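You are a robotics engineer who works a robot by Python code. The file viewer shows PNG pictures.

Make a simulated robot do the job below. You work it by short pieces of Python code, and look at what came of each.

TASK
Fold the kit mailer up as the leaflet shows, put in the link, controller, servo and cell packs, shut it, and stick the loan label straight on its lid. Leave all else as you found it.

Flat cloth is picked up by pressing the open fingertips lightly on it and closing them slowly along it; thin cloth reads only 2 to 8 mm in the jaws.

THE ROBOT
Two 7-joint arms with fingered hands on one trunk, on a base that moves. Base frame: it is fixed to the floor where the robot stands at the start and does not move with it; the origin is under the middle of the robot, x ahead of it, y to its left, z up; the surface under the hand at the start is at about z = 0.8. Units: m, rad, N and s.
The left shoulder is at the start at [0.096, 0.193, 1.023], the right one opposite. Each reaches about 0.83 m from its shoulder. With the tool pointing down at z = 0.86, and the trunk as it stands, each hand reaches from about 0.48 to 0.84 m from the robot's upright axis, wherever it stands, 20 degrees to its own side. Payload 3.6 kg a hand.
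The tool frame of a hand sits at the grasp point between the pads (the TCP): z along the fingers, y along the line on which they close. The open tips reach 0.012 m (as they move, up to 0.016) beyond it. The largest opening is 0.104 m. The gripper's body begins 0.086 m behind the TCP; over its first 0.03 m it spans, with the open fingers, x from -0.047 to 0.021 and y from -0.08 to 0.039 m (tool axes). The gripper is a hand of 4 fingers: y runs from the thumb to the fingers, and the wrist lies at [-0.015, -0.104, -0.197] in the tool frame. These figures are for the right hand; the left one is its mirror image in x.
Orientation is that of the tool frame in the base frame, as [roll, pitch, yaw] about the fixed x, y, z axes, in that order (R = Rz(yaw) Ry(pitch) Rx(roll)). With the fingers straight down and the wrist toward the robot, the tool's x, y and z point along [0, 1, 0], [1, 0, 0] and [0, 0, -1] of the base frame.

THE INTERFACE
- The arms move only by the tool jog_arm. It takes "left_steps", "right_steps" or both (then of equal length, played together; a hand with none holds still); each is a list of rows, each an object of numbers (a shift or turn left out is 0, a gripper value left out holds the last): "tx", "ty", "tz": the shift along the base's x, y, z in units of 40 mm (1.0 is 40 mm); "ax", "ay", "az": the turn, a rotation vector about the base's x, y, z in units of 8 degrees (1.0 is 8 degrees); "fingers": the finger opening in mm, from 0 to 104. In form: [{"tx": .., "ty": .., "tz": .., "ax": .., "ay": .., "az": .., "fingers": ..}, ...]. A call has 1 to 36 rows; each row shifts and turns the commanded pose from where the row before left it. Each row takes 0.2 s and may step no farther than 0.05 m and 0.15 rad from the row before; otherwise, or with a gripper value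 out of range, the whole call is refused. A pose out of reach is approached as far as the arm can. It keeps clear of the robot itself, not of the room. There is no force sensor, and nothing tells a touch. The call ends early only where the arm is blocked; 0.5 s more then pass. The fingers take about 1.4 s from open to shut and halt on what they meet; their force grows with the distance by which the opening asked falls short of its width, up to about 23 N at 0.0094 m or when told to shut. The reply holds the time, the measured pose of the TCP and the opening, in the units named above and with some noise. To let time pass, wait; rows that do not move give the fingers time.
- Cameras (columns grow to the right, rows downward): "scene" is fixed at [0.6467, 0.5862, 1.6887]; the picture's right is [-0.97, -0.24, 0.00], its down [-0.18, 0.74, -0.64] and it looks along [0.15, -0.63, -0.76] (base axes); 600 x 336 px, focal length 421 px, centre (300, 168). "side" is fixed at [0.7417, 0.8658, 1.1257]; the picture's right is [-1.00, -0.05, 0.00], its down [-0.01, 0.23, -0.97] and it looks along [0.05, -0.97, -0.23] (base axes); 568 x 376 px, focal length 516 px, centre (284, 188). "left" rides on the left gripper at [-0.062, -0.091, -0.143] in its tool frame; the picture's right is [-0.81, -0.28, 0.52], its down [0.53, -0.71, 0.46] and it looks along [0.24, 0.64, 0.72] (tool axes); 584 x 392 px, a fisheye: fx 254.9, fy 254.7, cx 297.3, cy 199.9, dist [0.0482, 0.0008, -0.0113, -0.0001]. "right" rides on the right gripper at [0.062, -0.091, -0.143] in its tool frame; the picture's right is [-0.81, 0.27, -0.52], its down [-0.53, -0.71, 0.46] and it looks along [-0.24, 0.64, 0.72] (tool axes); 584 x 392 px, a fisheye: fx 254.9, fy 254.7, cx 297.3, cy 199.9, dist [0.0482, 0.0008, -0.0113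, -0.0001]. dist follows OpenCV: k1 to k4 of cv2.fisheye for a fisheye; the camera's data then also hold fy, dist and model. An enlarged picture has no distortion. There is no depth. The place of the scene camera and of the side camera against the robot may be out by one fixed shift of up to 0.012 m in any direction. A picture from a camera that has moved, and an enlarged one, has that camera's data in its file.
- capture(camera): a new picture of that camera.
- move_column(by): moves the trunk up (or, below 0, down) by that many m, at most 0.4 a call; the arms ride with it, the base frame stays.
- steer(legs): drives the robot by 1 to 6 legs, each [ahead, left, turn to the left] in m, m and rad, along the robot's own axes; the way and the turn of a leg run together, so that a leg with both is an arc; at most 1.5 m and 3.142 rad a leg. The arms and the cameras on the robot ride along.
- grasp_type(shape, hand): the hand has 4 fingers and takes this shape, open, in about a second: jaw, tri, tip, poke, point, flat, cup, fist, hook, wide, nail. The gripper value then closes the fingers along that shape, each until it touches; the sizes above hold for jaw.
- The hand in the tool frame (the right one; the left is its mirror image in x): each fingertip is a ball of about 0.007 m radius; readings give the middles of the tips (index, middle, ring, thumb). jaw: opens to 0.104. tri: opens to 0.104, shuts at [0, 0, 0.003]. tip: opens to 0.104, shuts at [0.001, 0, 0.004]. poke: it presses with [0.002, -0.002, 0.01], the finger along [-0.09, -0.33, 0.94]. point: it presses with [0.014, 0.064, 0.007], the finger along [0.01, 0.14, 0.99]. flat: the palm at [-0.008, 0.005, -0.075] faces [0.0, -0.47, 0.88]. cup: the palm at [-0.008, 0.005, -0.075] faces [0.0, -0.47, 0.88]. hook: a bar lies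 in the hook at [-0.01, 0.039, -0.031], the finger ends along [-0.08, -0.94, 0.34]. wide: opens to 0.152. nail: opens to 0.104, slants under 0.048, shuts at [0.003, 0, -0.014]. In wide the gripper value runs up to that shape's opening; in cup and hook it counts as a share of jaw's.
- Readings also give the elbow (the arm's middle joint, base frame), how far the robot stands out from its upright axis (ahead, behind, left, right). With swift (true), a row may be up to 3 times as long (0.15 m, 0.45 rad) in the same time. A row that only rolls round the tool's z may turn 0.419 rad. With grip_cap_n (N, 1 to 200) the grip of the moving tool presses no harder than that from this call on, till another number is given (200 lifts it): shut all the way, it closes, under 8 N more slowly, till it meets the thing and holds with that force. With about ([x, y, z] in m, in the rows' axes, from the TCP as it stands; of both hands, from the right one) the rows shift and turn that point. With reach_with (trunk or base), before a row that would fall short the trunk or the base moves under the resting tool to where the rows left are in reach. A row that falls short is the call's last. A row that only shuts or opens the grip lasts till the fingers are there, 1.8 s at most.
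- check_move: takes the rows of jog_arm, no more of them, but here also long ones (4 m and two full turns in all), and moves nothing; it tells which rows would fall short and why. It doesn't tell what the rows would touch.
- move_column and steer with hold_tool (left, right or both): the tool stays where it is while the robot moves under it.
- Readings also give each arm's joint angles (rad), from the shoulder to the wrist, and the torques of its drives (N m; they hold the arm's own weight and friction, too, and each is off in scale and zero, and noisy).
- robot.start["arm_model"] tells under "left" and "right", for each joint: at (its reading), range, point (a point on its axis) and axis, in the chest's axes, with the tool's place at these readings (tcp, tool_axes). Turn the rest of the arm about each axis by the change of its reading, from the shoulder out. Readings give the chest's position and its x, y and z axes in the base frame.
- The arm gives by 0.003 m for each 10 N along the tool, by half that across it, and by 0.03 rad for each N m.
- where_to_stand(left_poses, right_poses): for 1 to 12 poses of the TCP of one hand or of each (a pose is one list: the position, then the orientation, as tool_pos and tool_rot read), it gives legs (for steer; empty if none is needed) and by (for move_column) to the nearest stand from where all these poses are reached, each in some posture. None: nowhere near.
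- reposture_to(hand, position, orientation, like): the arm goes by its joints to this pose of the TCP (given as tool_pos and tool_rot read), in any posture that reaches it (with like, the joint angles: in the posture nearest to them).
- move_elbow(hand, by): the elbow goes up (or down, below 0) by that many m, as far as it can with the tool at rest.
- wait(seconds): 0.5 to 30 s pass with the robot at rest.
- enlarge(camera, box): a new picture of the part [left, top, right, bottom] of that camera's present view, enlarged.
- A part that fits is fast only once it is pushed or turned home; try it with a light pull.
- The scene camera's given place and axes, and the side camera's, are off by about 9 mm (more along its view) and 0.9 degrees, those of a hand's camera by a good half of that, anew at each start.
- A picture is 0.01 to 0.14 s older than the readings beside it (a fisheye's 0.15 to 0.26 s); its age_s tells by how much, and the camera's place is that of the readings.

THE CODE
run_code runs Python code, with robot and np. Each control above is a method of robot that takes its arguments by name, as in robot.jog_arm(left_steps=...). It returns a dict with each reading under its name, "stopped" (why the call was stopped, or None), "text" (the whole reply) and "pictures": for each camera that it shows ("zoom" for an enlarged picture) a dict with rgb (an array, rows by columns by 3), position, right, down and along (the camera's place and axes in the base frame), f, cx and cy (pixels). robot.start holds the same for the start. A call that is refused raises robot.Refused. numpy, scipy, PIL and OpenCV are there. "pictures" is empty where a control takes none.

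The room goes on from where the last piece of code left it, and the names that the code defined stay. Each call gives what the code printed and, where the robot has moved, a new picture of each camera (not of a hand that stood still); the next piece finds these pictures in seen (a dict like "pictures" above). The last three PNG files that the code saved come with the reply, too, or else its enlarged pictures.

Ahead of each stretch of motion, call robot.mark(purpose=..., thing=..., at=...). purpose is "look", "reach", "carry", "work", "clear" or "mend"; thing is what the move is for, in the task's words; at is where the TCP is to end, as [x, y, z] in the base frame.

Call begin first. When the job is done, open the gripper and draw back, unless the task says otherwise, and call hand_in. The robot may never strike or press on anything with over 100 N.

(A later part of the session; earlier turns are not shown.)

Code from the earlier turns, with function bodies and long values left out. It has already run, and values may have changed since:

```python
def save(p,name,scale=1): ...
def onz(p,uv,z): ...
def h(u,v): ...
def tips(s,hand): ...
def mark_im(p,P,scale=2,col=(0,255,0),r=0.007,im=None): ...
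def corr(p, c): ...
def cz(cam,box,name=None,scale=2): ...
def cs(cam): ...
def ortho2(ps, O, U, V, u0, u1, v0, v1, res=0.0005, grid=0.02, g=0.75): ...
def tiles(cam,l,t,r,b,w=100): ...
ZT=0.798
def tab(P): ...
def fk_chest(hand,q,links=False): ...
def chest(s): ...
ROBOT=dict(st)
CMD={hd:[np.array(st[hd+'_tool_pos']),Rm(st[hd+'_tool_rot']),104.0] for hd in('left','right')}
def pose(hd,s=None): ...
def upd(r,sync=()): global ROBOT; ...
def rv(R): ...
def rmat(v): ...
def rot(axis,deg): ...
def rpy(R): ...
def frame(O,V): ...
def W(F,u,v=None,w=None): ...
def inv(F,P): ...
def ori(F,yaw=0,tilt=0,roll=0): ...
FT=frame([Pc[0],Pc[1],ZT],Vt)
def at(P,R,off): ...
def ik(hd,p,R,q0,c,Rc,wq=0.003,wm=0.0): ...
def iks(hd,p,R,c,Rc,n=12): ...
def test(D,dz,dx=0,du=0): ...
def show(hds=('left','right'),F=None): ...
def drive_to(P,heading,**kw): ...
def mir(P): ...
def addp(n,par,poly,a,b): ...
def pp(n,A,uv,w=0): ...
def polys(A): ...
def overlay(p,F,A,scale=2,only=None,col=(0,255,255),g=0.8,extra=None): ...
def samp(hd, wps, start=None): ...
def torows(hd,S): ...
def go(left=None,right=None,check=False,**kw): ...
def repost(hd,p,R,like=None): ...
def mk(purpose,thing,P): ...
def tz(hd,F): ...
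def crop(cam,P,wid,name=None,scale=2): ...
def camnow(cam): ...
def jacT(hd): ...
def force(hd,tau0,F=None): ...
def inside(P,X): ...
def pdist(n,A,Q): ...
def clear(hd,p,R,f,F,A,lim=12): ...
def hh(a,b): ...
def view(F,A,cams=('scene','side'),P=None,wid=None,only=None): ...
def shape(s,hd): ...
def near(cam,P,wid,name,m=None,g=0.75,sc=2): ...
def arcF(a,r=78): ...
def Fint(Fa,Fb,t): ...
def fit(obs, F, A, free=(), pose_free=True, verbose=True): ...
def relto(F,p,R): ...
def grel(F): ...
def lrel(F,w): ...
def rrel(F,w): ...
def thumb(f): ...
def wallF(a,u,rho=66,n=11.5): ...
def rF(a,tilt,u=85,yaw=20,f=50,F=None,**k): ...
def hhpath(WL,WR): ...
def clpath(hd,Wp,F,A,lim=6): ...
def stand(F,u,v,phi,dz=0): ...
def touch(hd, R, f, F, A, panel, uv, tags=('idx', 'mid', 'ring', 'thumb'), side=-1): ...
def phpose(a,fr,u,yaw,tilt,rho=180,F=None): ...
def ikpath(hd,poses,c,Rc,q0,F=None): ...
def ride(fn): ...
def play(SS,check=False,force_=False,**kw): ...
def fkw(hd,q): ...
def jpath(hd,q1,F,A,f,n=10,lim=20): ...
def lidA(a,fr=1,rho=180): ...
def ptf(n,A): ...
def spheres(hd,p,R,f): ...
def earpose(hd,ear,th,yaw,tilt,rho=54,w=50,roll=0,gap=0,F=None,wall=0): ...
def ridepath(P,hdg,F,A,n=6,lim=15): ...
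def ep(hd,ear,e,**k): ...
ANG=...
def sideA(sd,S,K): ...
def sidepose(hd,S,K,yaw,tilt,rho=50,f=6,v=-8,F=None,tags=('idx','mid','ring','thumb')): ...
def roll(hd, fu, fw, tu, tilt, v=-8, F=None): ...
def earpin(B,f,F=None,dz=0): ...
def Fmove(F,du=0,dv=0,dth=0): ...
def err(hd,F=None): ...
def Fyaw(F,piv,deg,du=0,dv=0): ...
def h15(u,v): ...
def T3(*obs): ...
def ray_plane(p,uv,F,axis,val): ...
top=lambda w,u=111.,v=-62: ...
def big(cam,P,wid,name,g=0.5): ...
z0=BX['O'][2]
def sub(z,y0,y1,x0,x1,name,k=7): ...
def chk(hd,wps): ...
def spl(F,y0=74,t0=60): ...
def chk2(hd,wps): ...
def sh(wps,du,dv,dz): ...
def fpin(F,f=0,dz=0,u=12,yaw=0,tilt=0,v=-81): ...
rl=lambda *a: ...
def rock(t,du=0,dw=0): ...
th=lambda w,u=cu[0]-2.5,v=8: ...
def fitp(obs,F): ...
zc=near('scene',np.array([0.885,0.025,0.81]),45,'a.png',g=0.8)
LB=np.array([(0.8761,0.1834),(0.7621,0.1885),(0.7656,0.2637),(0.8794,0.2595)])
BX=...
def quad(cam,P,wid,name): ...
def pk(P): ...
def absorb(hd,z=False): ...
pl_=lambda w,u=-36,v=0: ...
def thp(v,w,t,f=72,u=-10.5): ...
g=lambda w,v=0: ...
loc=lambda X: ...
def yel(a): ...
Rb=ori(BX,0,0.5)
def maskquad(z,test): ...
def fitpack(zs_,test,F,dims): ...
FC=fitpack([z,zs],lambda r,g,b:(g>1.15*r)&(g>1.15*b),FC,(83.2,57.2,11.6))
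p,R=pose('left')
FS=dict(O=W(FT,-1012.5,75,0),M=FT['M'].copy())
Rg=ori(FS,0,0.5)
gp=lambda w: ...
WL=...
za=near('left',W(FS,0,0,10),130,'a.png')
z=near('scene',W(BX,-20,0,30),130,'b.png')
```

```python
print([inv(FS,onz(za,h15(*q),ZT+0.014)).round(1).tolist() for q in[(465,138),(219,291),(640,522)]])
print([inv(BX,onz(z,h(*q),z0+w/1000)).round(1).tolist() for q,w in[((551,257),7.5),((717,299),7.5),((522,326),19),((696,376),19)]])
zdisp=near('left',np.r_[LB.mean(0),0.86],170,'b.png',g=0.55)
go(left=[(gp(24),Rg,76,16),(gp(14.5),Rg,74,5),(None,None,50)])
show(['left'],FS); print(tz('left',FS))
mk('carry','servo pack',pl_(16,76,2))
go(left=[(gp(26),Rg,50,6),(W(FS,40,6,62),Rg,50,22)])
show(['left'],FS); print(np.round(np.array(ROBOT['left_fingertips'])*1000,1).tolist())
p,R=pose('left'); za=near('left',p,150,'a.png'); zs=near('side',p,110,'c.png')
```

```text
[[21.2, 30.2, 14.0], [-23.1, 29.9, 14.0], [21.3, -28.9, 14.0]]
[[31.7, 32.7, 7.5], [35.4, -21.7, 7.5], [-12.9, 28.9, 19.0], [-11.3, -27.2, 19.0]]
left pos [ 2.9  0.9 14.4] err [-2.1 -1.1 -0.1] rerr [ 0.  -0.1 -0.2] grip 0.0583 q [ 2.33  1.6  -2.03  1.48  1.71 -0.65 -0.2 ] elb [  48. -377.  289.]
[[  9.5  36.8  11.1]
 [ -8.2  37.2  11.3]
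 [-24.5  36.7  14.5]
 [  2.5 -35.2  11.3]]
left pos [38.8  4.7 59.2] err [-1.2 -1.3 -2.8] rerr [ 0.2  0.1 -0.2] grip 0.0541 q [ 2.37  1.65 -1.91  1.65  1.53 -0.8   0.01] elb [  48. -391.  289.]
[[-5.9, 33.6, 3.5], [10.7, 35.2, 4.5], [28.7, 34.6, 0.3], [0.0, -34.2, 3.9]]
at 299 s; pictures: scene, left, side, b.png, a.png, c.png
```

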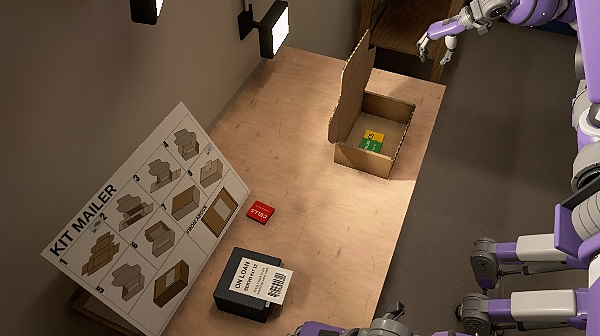

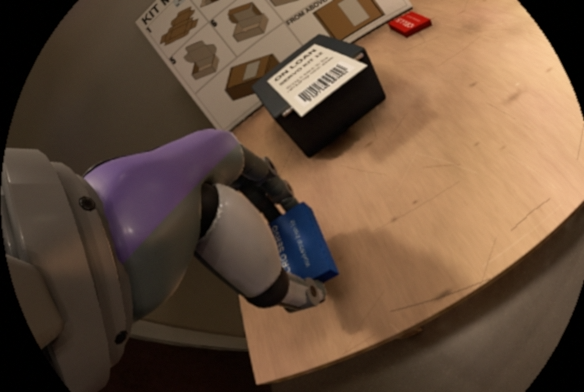

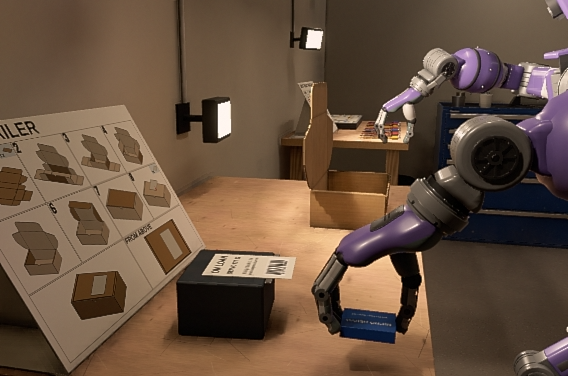

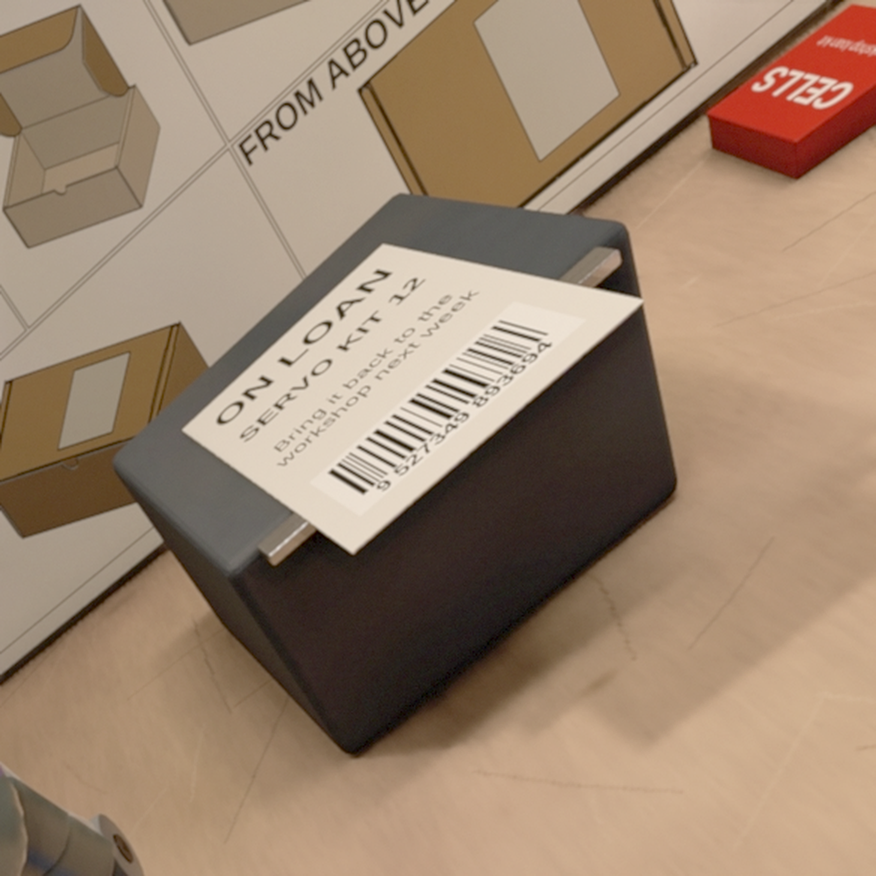

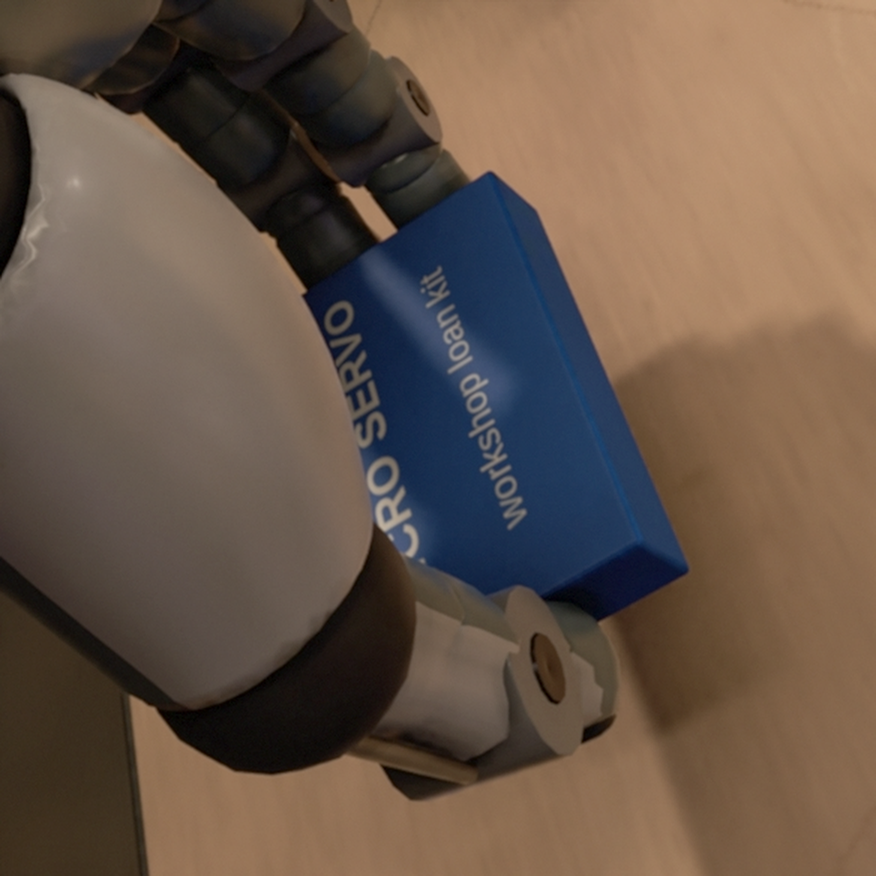

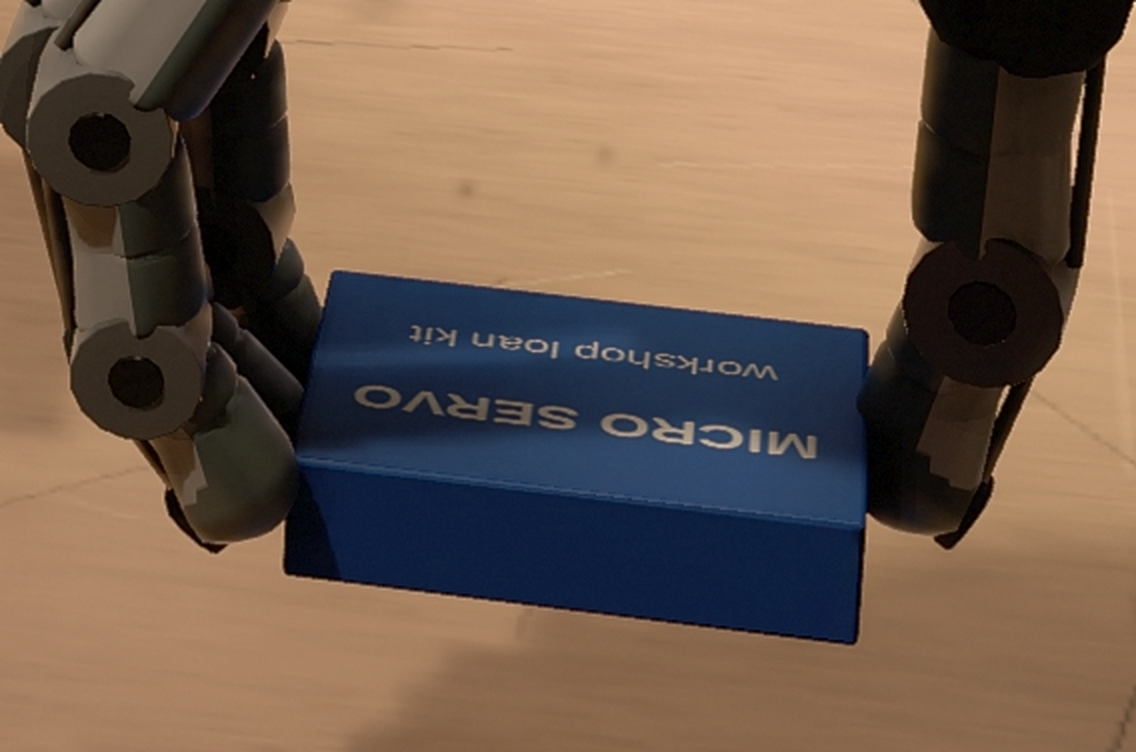

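```python
WL=[(W(FT,-880,80,112),Rg,50,40),(W(FT,-560,120,122),Rg,50,46),(pl_(122,60,2),Rb,50,42),(pl_(98,77,3),Rb,50,16),(pl_(30,77,3),Rb,50,20),(pl_(15.5,77,3),Rb,50,6)]
clpath('left',WL,BX,ANG,5); hhpath(WL,None)
go(left=WL)
show(['left'],BX); print(tz('left',BX))
z=near('scene',W(BX,20,0,30),130,'a.png'); za=near('left',W(BX,60,0,15),220,'b.png')
```

```text
left 26 idx-base:4 mid-base:4 thumb-base:4
rows 27 1 hands min cam/cam:56 at 19
left pos [76.   1.  14.7] err [-1.  -2.  -0.8] rerr [ 0.2 -0.1 -0.3] grip 0.0538 q [ 1.93 -0.17 -1.6   1.26  0.72 -1.43  1.48] elb [-218. -177.  230.]
[[ 82.1  34.6  11.6]
 [ 64.4  35.9  12.1]
 [ 48.7  35.3  15. ]
 [ 75.9 -33.1  10.4]]
at 305 s; pictures: scene, left, side, a.png, b.png
```

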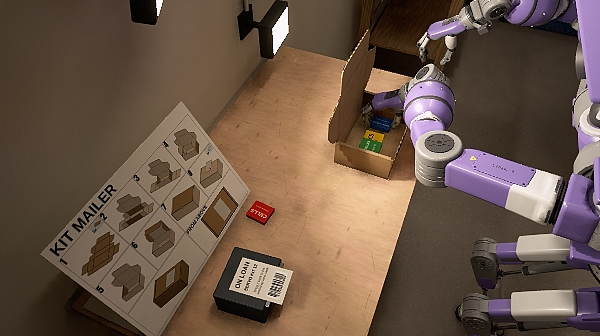

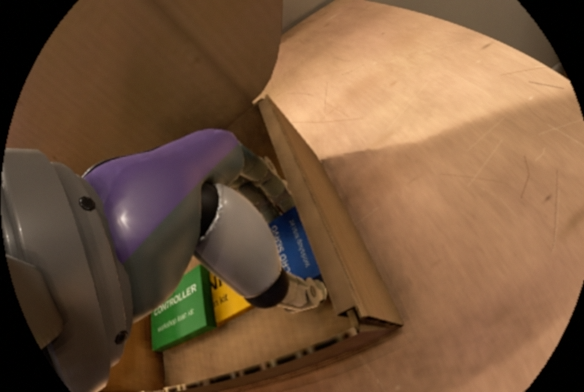

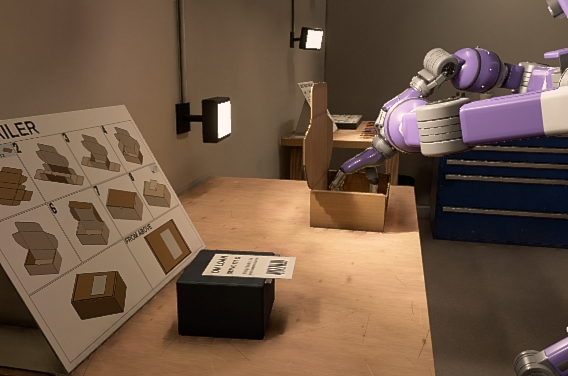

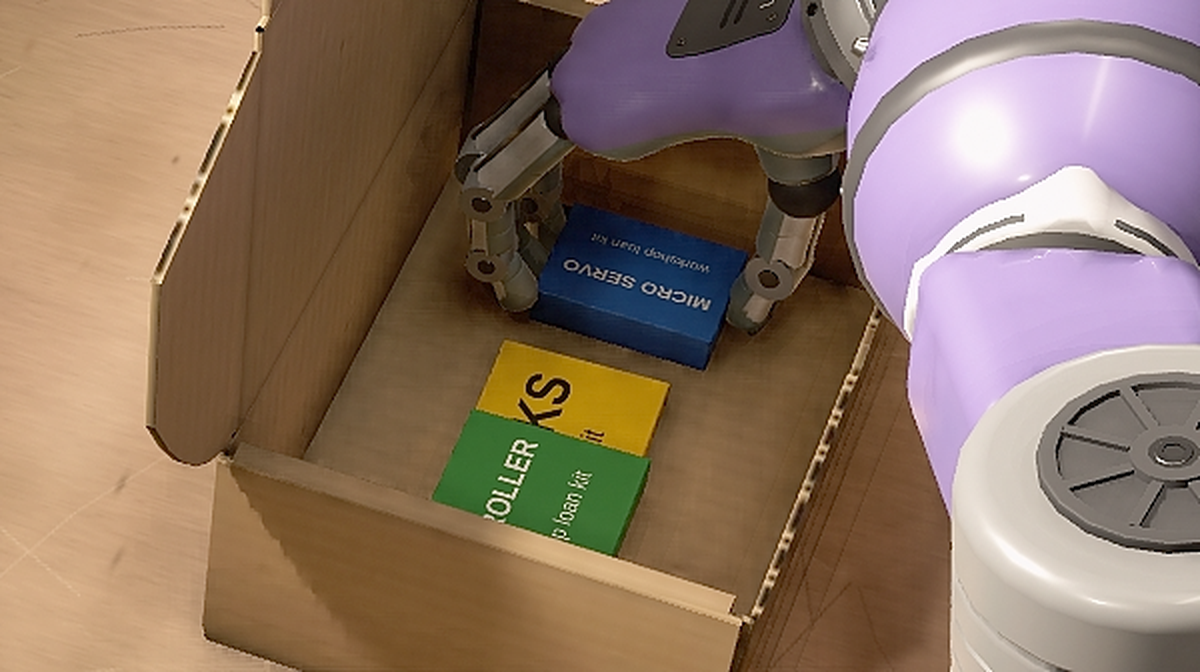

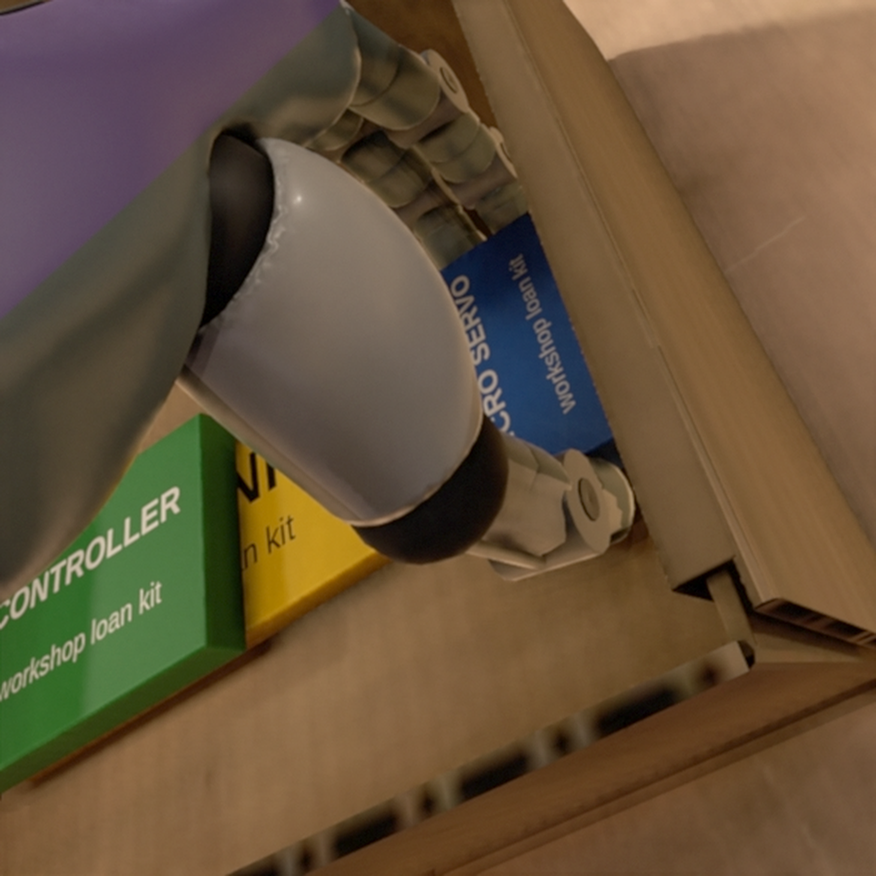

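```python
FE=dict(O=W(FT,-699,341,0),M=rot([0,0,1],-5.4)@FT['M'])
z1=crop('scene',W(FE,0,0,10),60)
print([inv(FE,onz(zc,h(*q),ZT)).round(1).tolist() for q in[(0,320),(200,0)]])
zq=crop('scene',W(FT,-660,420,60),140); zs=crop('side',W(FT,-660,450,100),170); save(zq,'a.png',2); save(zs,'b.png',2)
FE=fitpack([z1],lambda r,g,b:(r>2.6*g)&(r>40),FE,(49.4,54.4,11))
```

```text
[[-24.0, 51.9, 0.0], [18.0, 55.7, 0.0]]
pack [-0.3 -0.2 -1. ] rms 0.3
at 305 s; pictures: a.png, b.png
```

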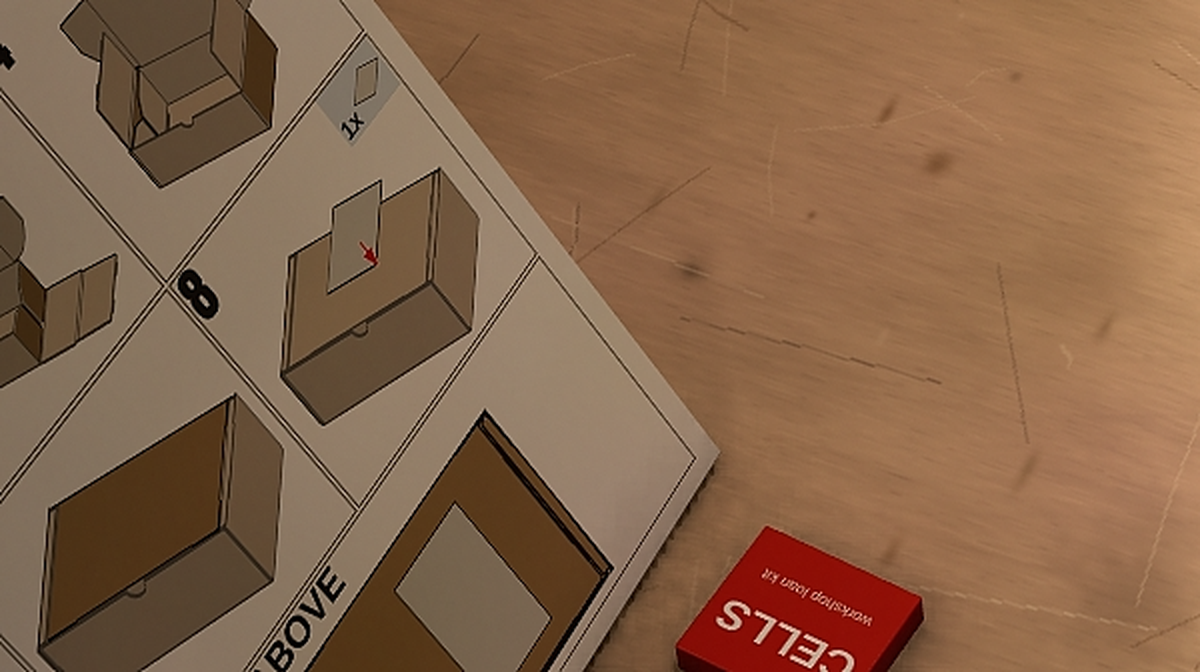

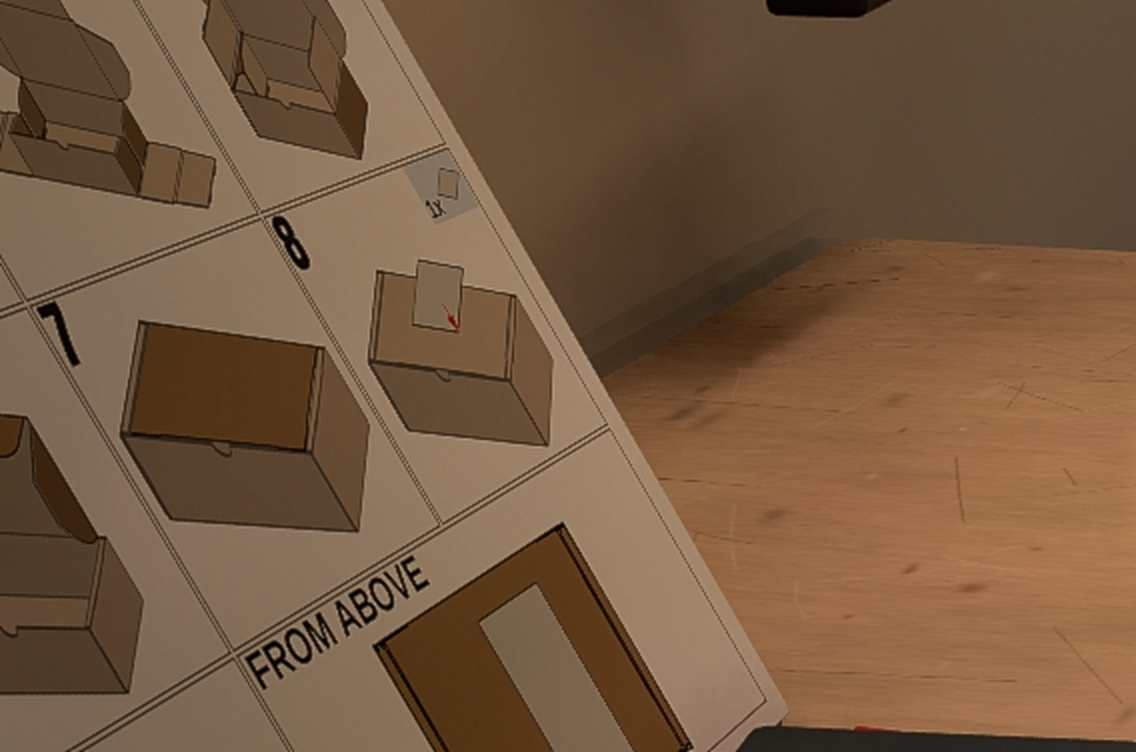

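```python
import inspect
s=robot.capture(camera='scene')['pictures']['scene']
save(s,'a.png',2)
z=crop('scene',W(FE,0,20,10),110,'b.png')
z2=crop('side',W(FE,0,20,10),150,'c.png')
```

```text
at 305 s; pictures: a.png, b.png, c.png
```

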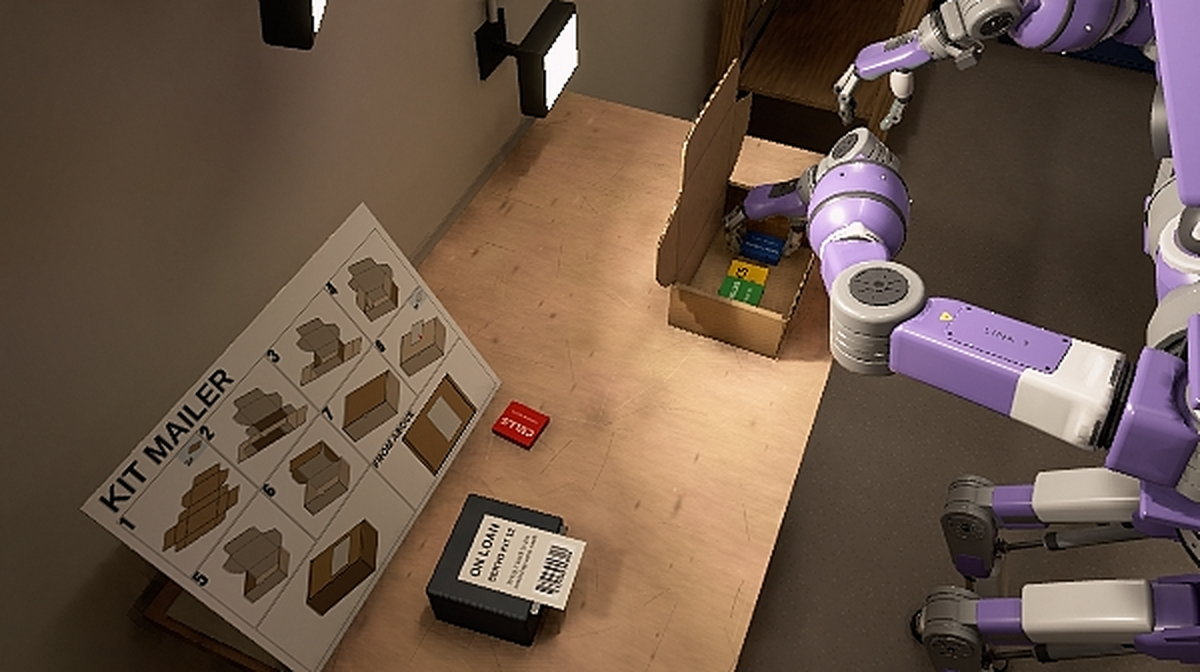

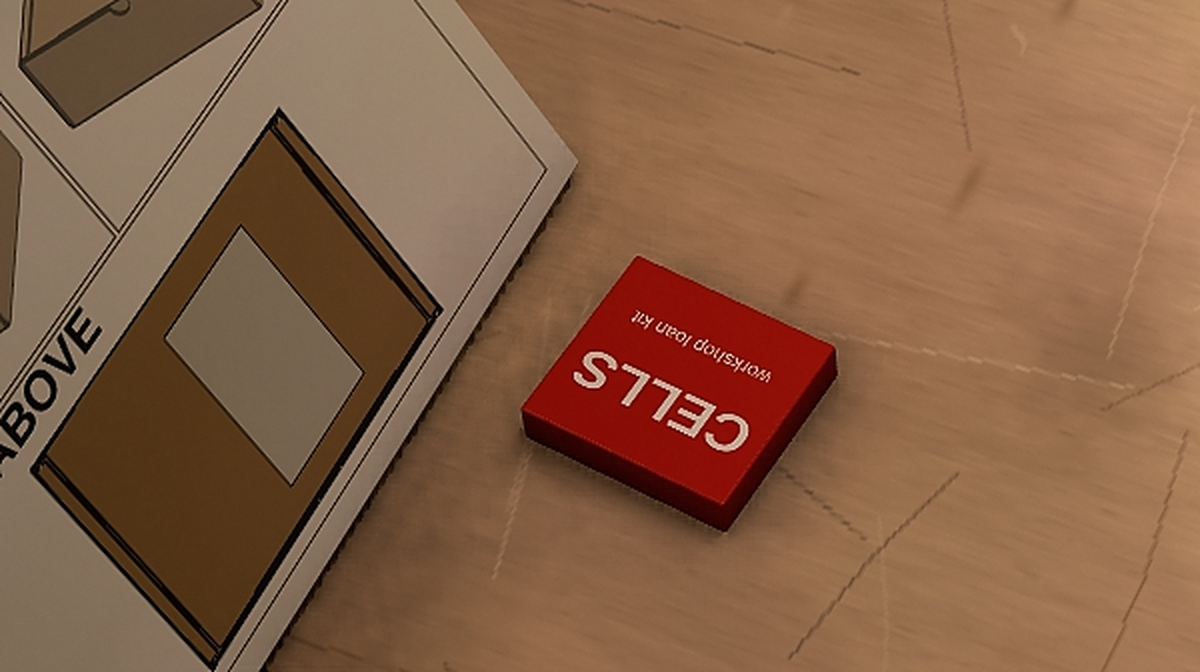

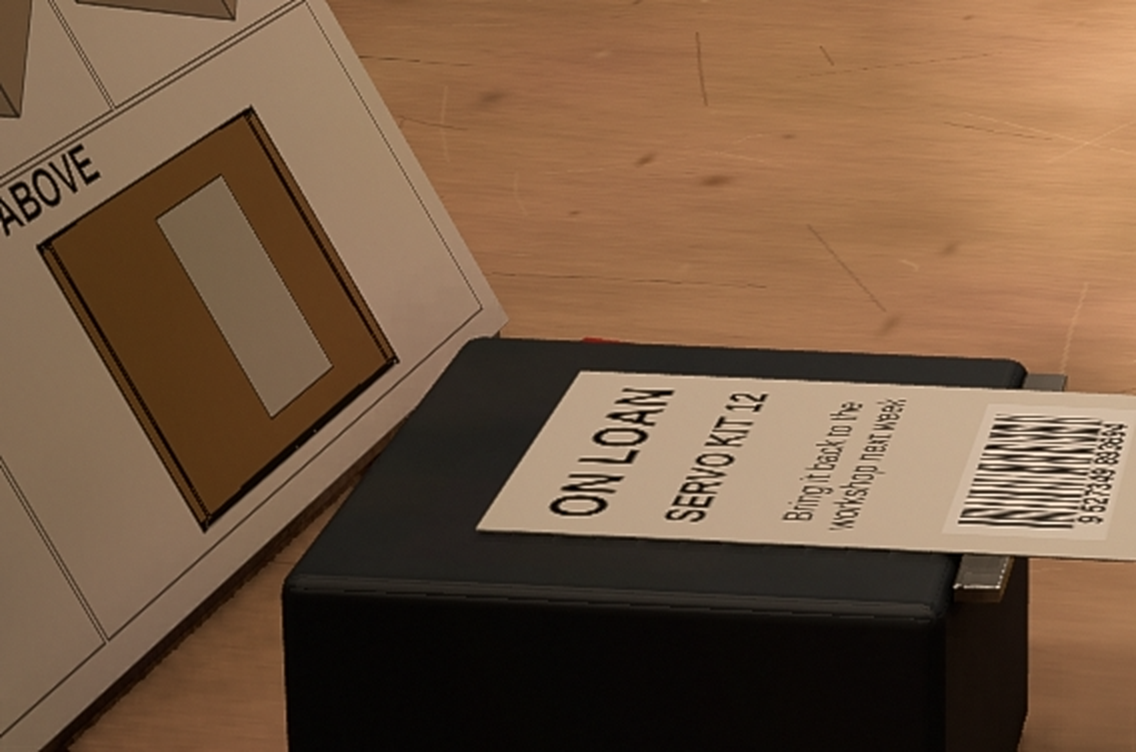

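```python
Re=ori(FE,0,0)
print(inv(FT,W(FE,0,0,0)))
wps=[(None,None,67),(pl_(112,77,0),Rb,67,30,6),(W(BX,-60,-15,118),Rb,67,40,6),(W(BX,-200,-5,118),Rb,67,45,6),(W(FE,30,-45,90),Re,66,45,6),(W(FE,0,-1,45),Re,66,30,6),(W(FE,0,-1,14.5),Re,66,15,6)]
try:
    print(chk2('left',wps))
except Exception as e: print('E',e)
show()
```

```text
[-699.28267682  340.7998798     0.        ]
24 every row is in reach
left pos [-125.5   55.1   14.7] err [-1.  -2.  -0.8] rerr [ 0.2 -0.1 -0.3] grip 0.0538 q [ 1.93 -0.17 -1.6   1.26  0.72 -1.43  1.48] elb [-424. -116.  230.]
right pos [ 50.2 -32.9 147.1] err [1.7 1.6 0.6] rerr [-0.   0.  -0.1] grip 0.0393 q [ 1.91  1.6  -1.17  2.16  1.3  -1.16  0.62] elb [ 195. -392.  305.]
at 305 s; pictures: scene, side
```

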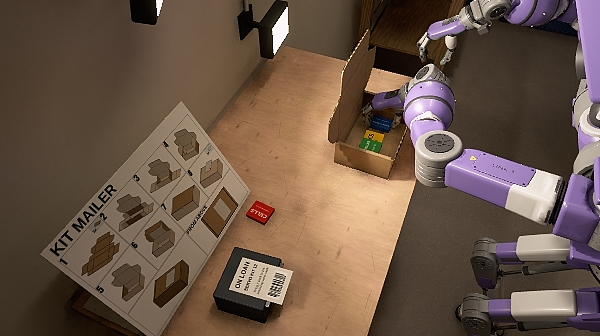

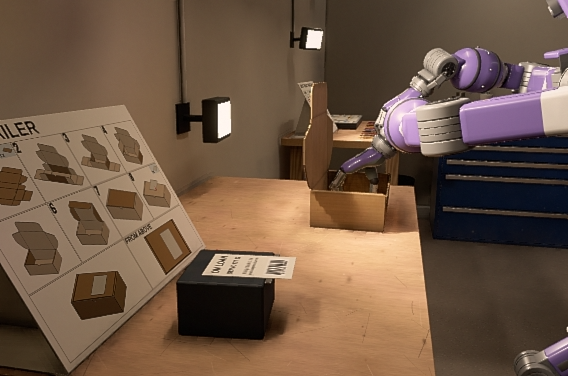

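```python
print(clpath('left',wps[1:5],BX,ANG,10))
mk('clear','servo pack',pl_(112,77,0))
go(left=[(None,None,67),(pl_(60,77,2),Rb,67,22,6)])
mk('reach','cell pack',W(FE,0,-1,14.5))
go(left=[(pl_(114,70,0),Rb,67,30,6),(W(BX,-60,-12,120),Rb,67,45,6),(W(BX,-205,0,118),Rb,67,45,6),(W(FE,30,-45,90),Re,66,45,6),(W(FE,0,-3,45),Re,66,30,6)])
show(('left',),FE)
zl=near('left',W(FE,0,0,11),150,'a.png')
zs=crop('scene',W(FE,0,0,20),90,'b.png')
zb=crop('scene',W(BX,0,0,20),110,'c.png')
```

```text
None
left pos [-0.1 -2.9 43.6] err [-0.1  0.1 -1.4] rerr [-0.  -0.1 -0.3] grip 0.0657 q [ 1.96  0.57 -1.38  0.92  1.24 -0.92  0.27] elb [ -54. -396.  252.]
at 311 s; pictures: scene, left, side, a.png, b.png, c.png
```

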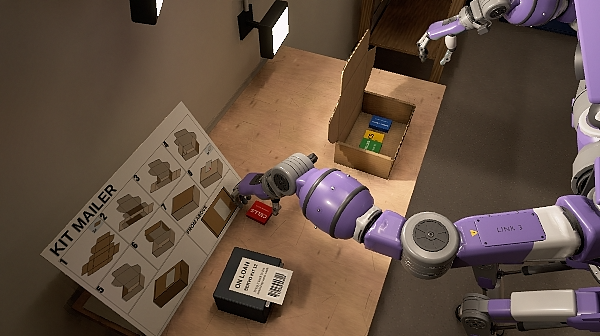

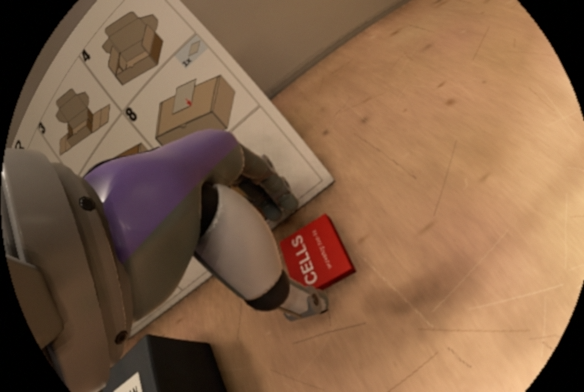

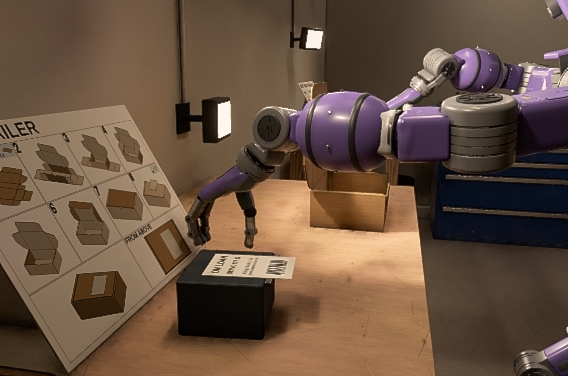

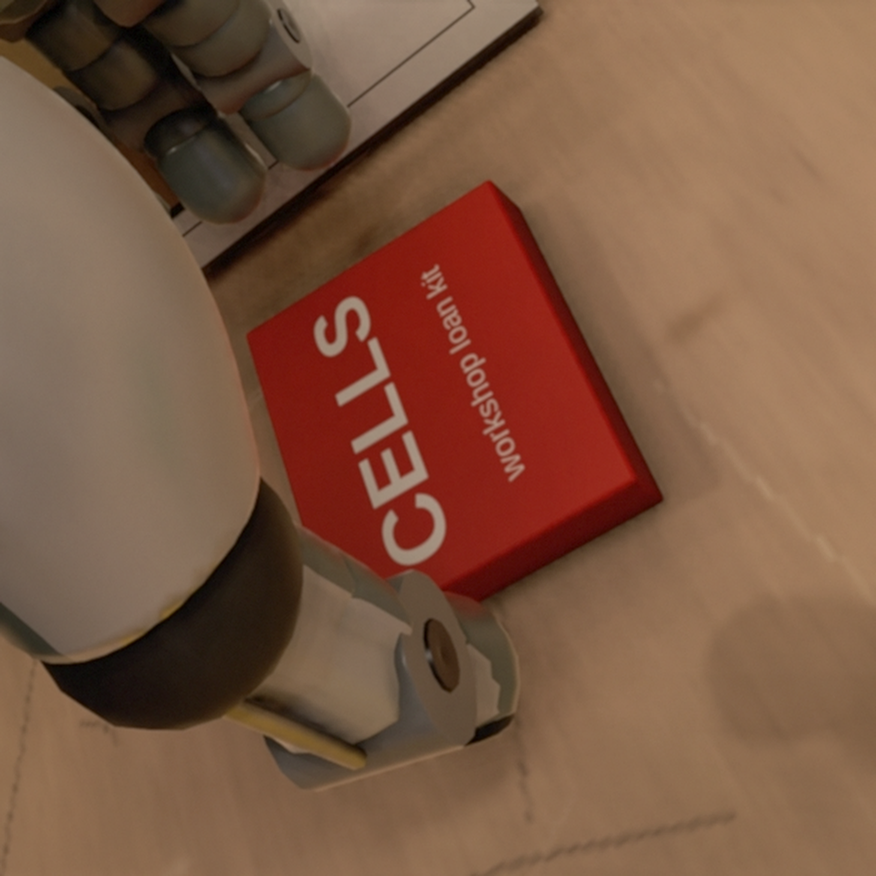

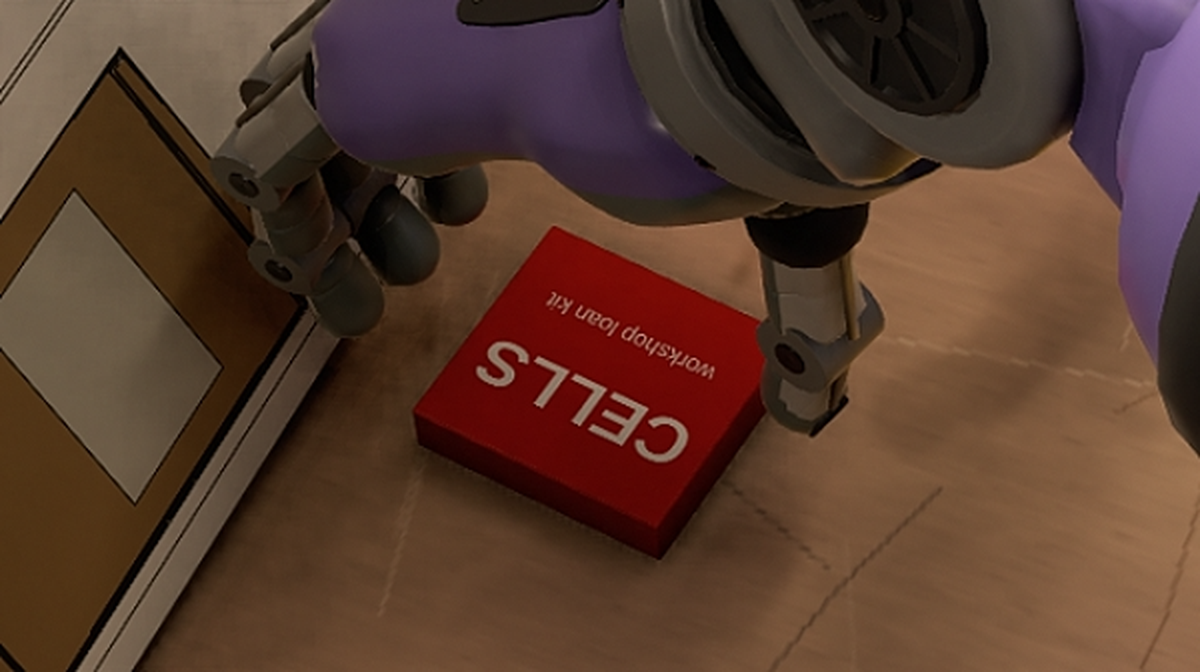

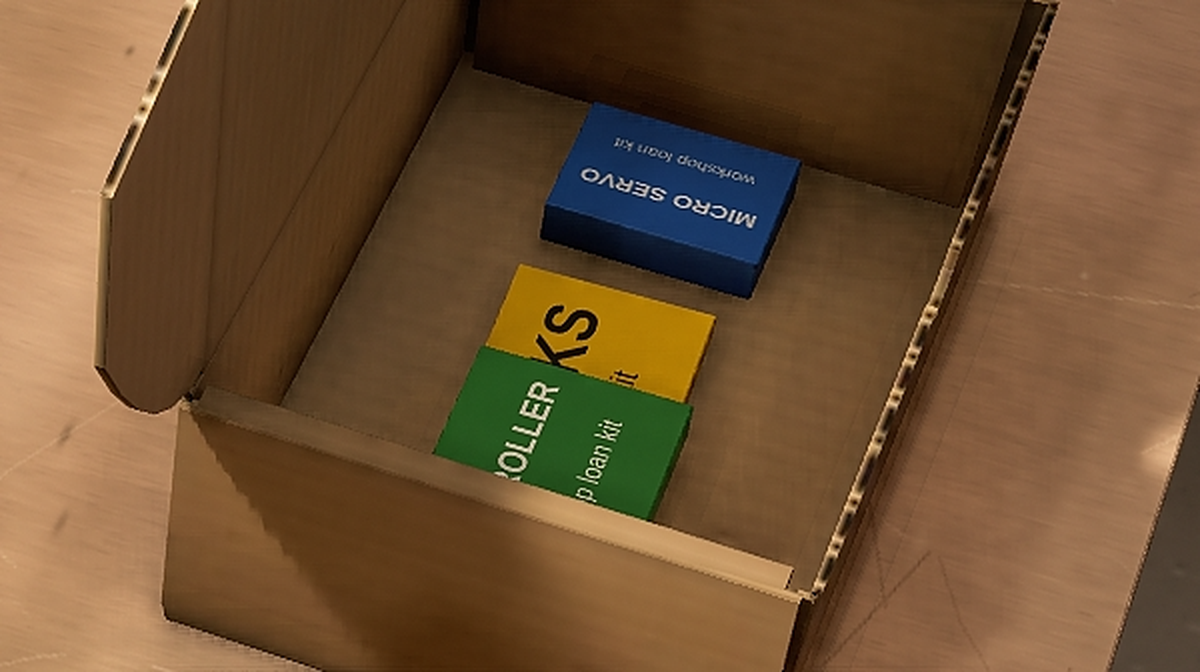

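```python
print(zl['rgb'].shape)
sc=876/zl['rgb'].shape[1]
for px in [(490,181),(247,334),(637,478)]:
    P=onz(zl,(px[0]/sc,px[1]/sc),ZT+0.011); print(inv(FE,P).round(1))
P=onz(zl,(663/sc,497/sc),ZT); print(inv(FE,P).round(1))
for px in [(541,12),(380,140),(207,277)]:
    P=onz(zl,(px[0]/sc,px[1]/sc),ZT); print('leaflet',inv(FE,P).round(1))
for px in [(555,226),(414,412),(655,527)]:
    print('scene',inv(FE,onz(zs,h(*px),ZT+0.011)).round(1))
for nm,pxs,w in [('servo',[(594,102),(801,160),(755,264),(544,204)],16),('link',[(519,264),(716,316)],9),('ctrl',[(481,347),(693,405)],19)]:
    for px in pxs: print(nm,inv(BX,onz(zb,h(*px),z0+w/1000)).round(1))
```

```text
(584, 584, 3)
[23.9 28.9 11. ]
[-25.5  28.8  11. ]
[ 24.7 -25.3  11. ]
[ 24.5 -25.    0. ]
leaflet [43.2 62.2  0. ]
leaflet [ 6.1 57.7  0. ]
leaflet [-35.8  52.7   0. ]
scene [24.2 27.  11. ]
scene [-25.6  26.6  11. ]
scene [-24.8 -27.3  11. ]
servo [92.6 32.4 16. ]
servo [ 93.7 -26.8  16. ]
servo [ 49.2 -26.9  16. ]
servo [47.9 32.3 16. ]
link [30.1 32.7  9. ]
link [ 33. -22.   9.]
ctrl [-13.9  29.9  19. ]
ctrl [-11.2 -27.4  19. ]
at 311 s; pictures: none, as the robot has not moved
```

```python
mk('reach','cell pack',W(FE,3.5,0.5,14.5))
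go(left=[(W(FE,3.5,0.5,28),Re,64,18,6),(W(FE,3.5,0.5,14.8),Re,64,8,6),(None,None,44)])
show(('left',),FE); print(ROBOT['left_fingertips'])
mk('carry','cell pack',pl_(23.5,20,3))
go(left=[(W(FE,3.5,-1,28),Re,44,7,6),(W(FE,6,-10,60),Re,44,18,6)])
show(('left',),FE); print(ROBOT['left_fingertips'])
zl=near('left',CMD['left'][0],150,'a.png')
zs=crop('side',CMD['left'][0],110,'b.png')
zs2=crop('scene',CMD['left'][0],90,'c.png')
```

```text
left pos [ 2.8 -0.9 13.6] err [-0.7 -1.4 -1.2] rerr [ 0.3 -0.  -0.3] grip 0.0532 q [ 1.91  0.54 -1.38  0.86  1.22 -0.86  0.26] elb [ -43. -387.  241.]
[[-0.0058, 0.0323, 0.0043], [0.0116, 0.0309, 0.004], [0.0275, 0.0305, 0.0005], [-0.0005, -0.0359, 0.003]]
left pos [  4.9 -12.2  56.1] err [-1.1 -2.2 -3.9] rerr [ 0.3  0.1 -0.2] grip 0.0491 q [ 1.99  0.62 -1.41  1.02  1.22 -0.94  0.34] elb [ -65. -402.  260.]
[[-0.0057, 0.031, 0.004], [0.0116, 0.0299, 0.0036], [0.0277, 0.0306, -0.0004], [0.0001, -0.0345, 0.0029]]
at 314 s; pictures: scene, left, side, a.png, b.png, c.png
```

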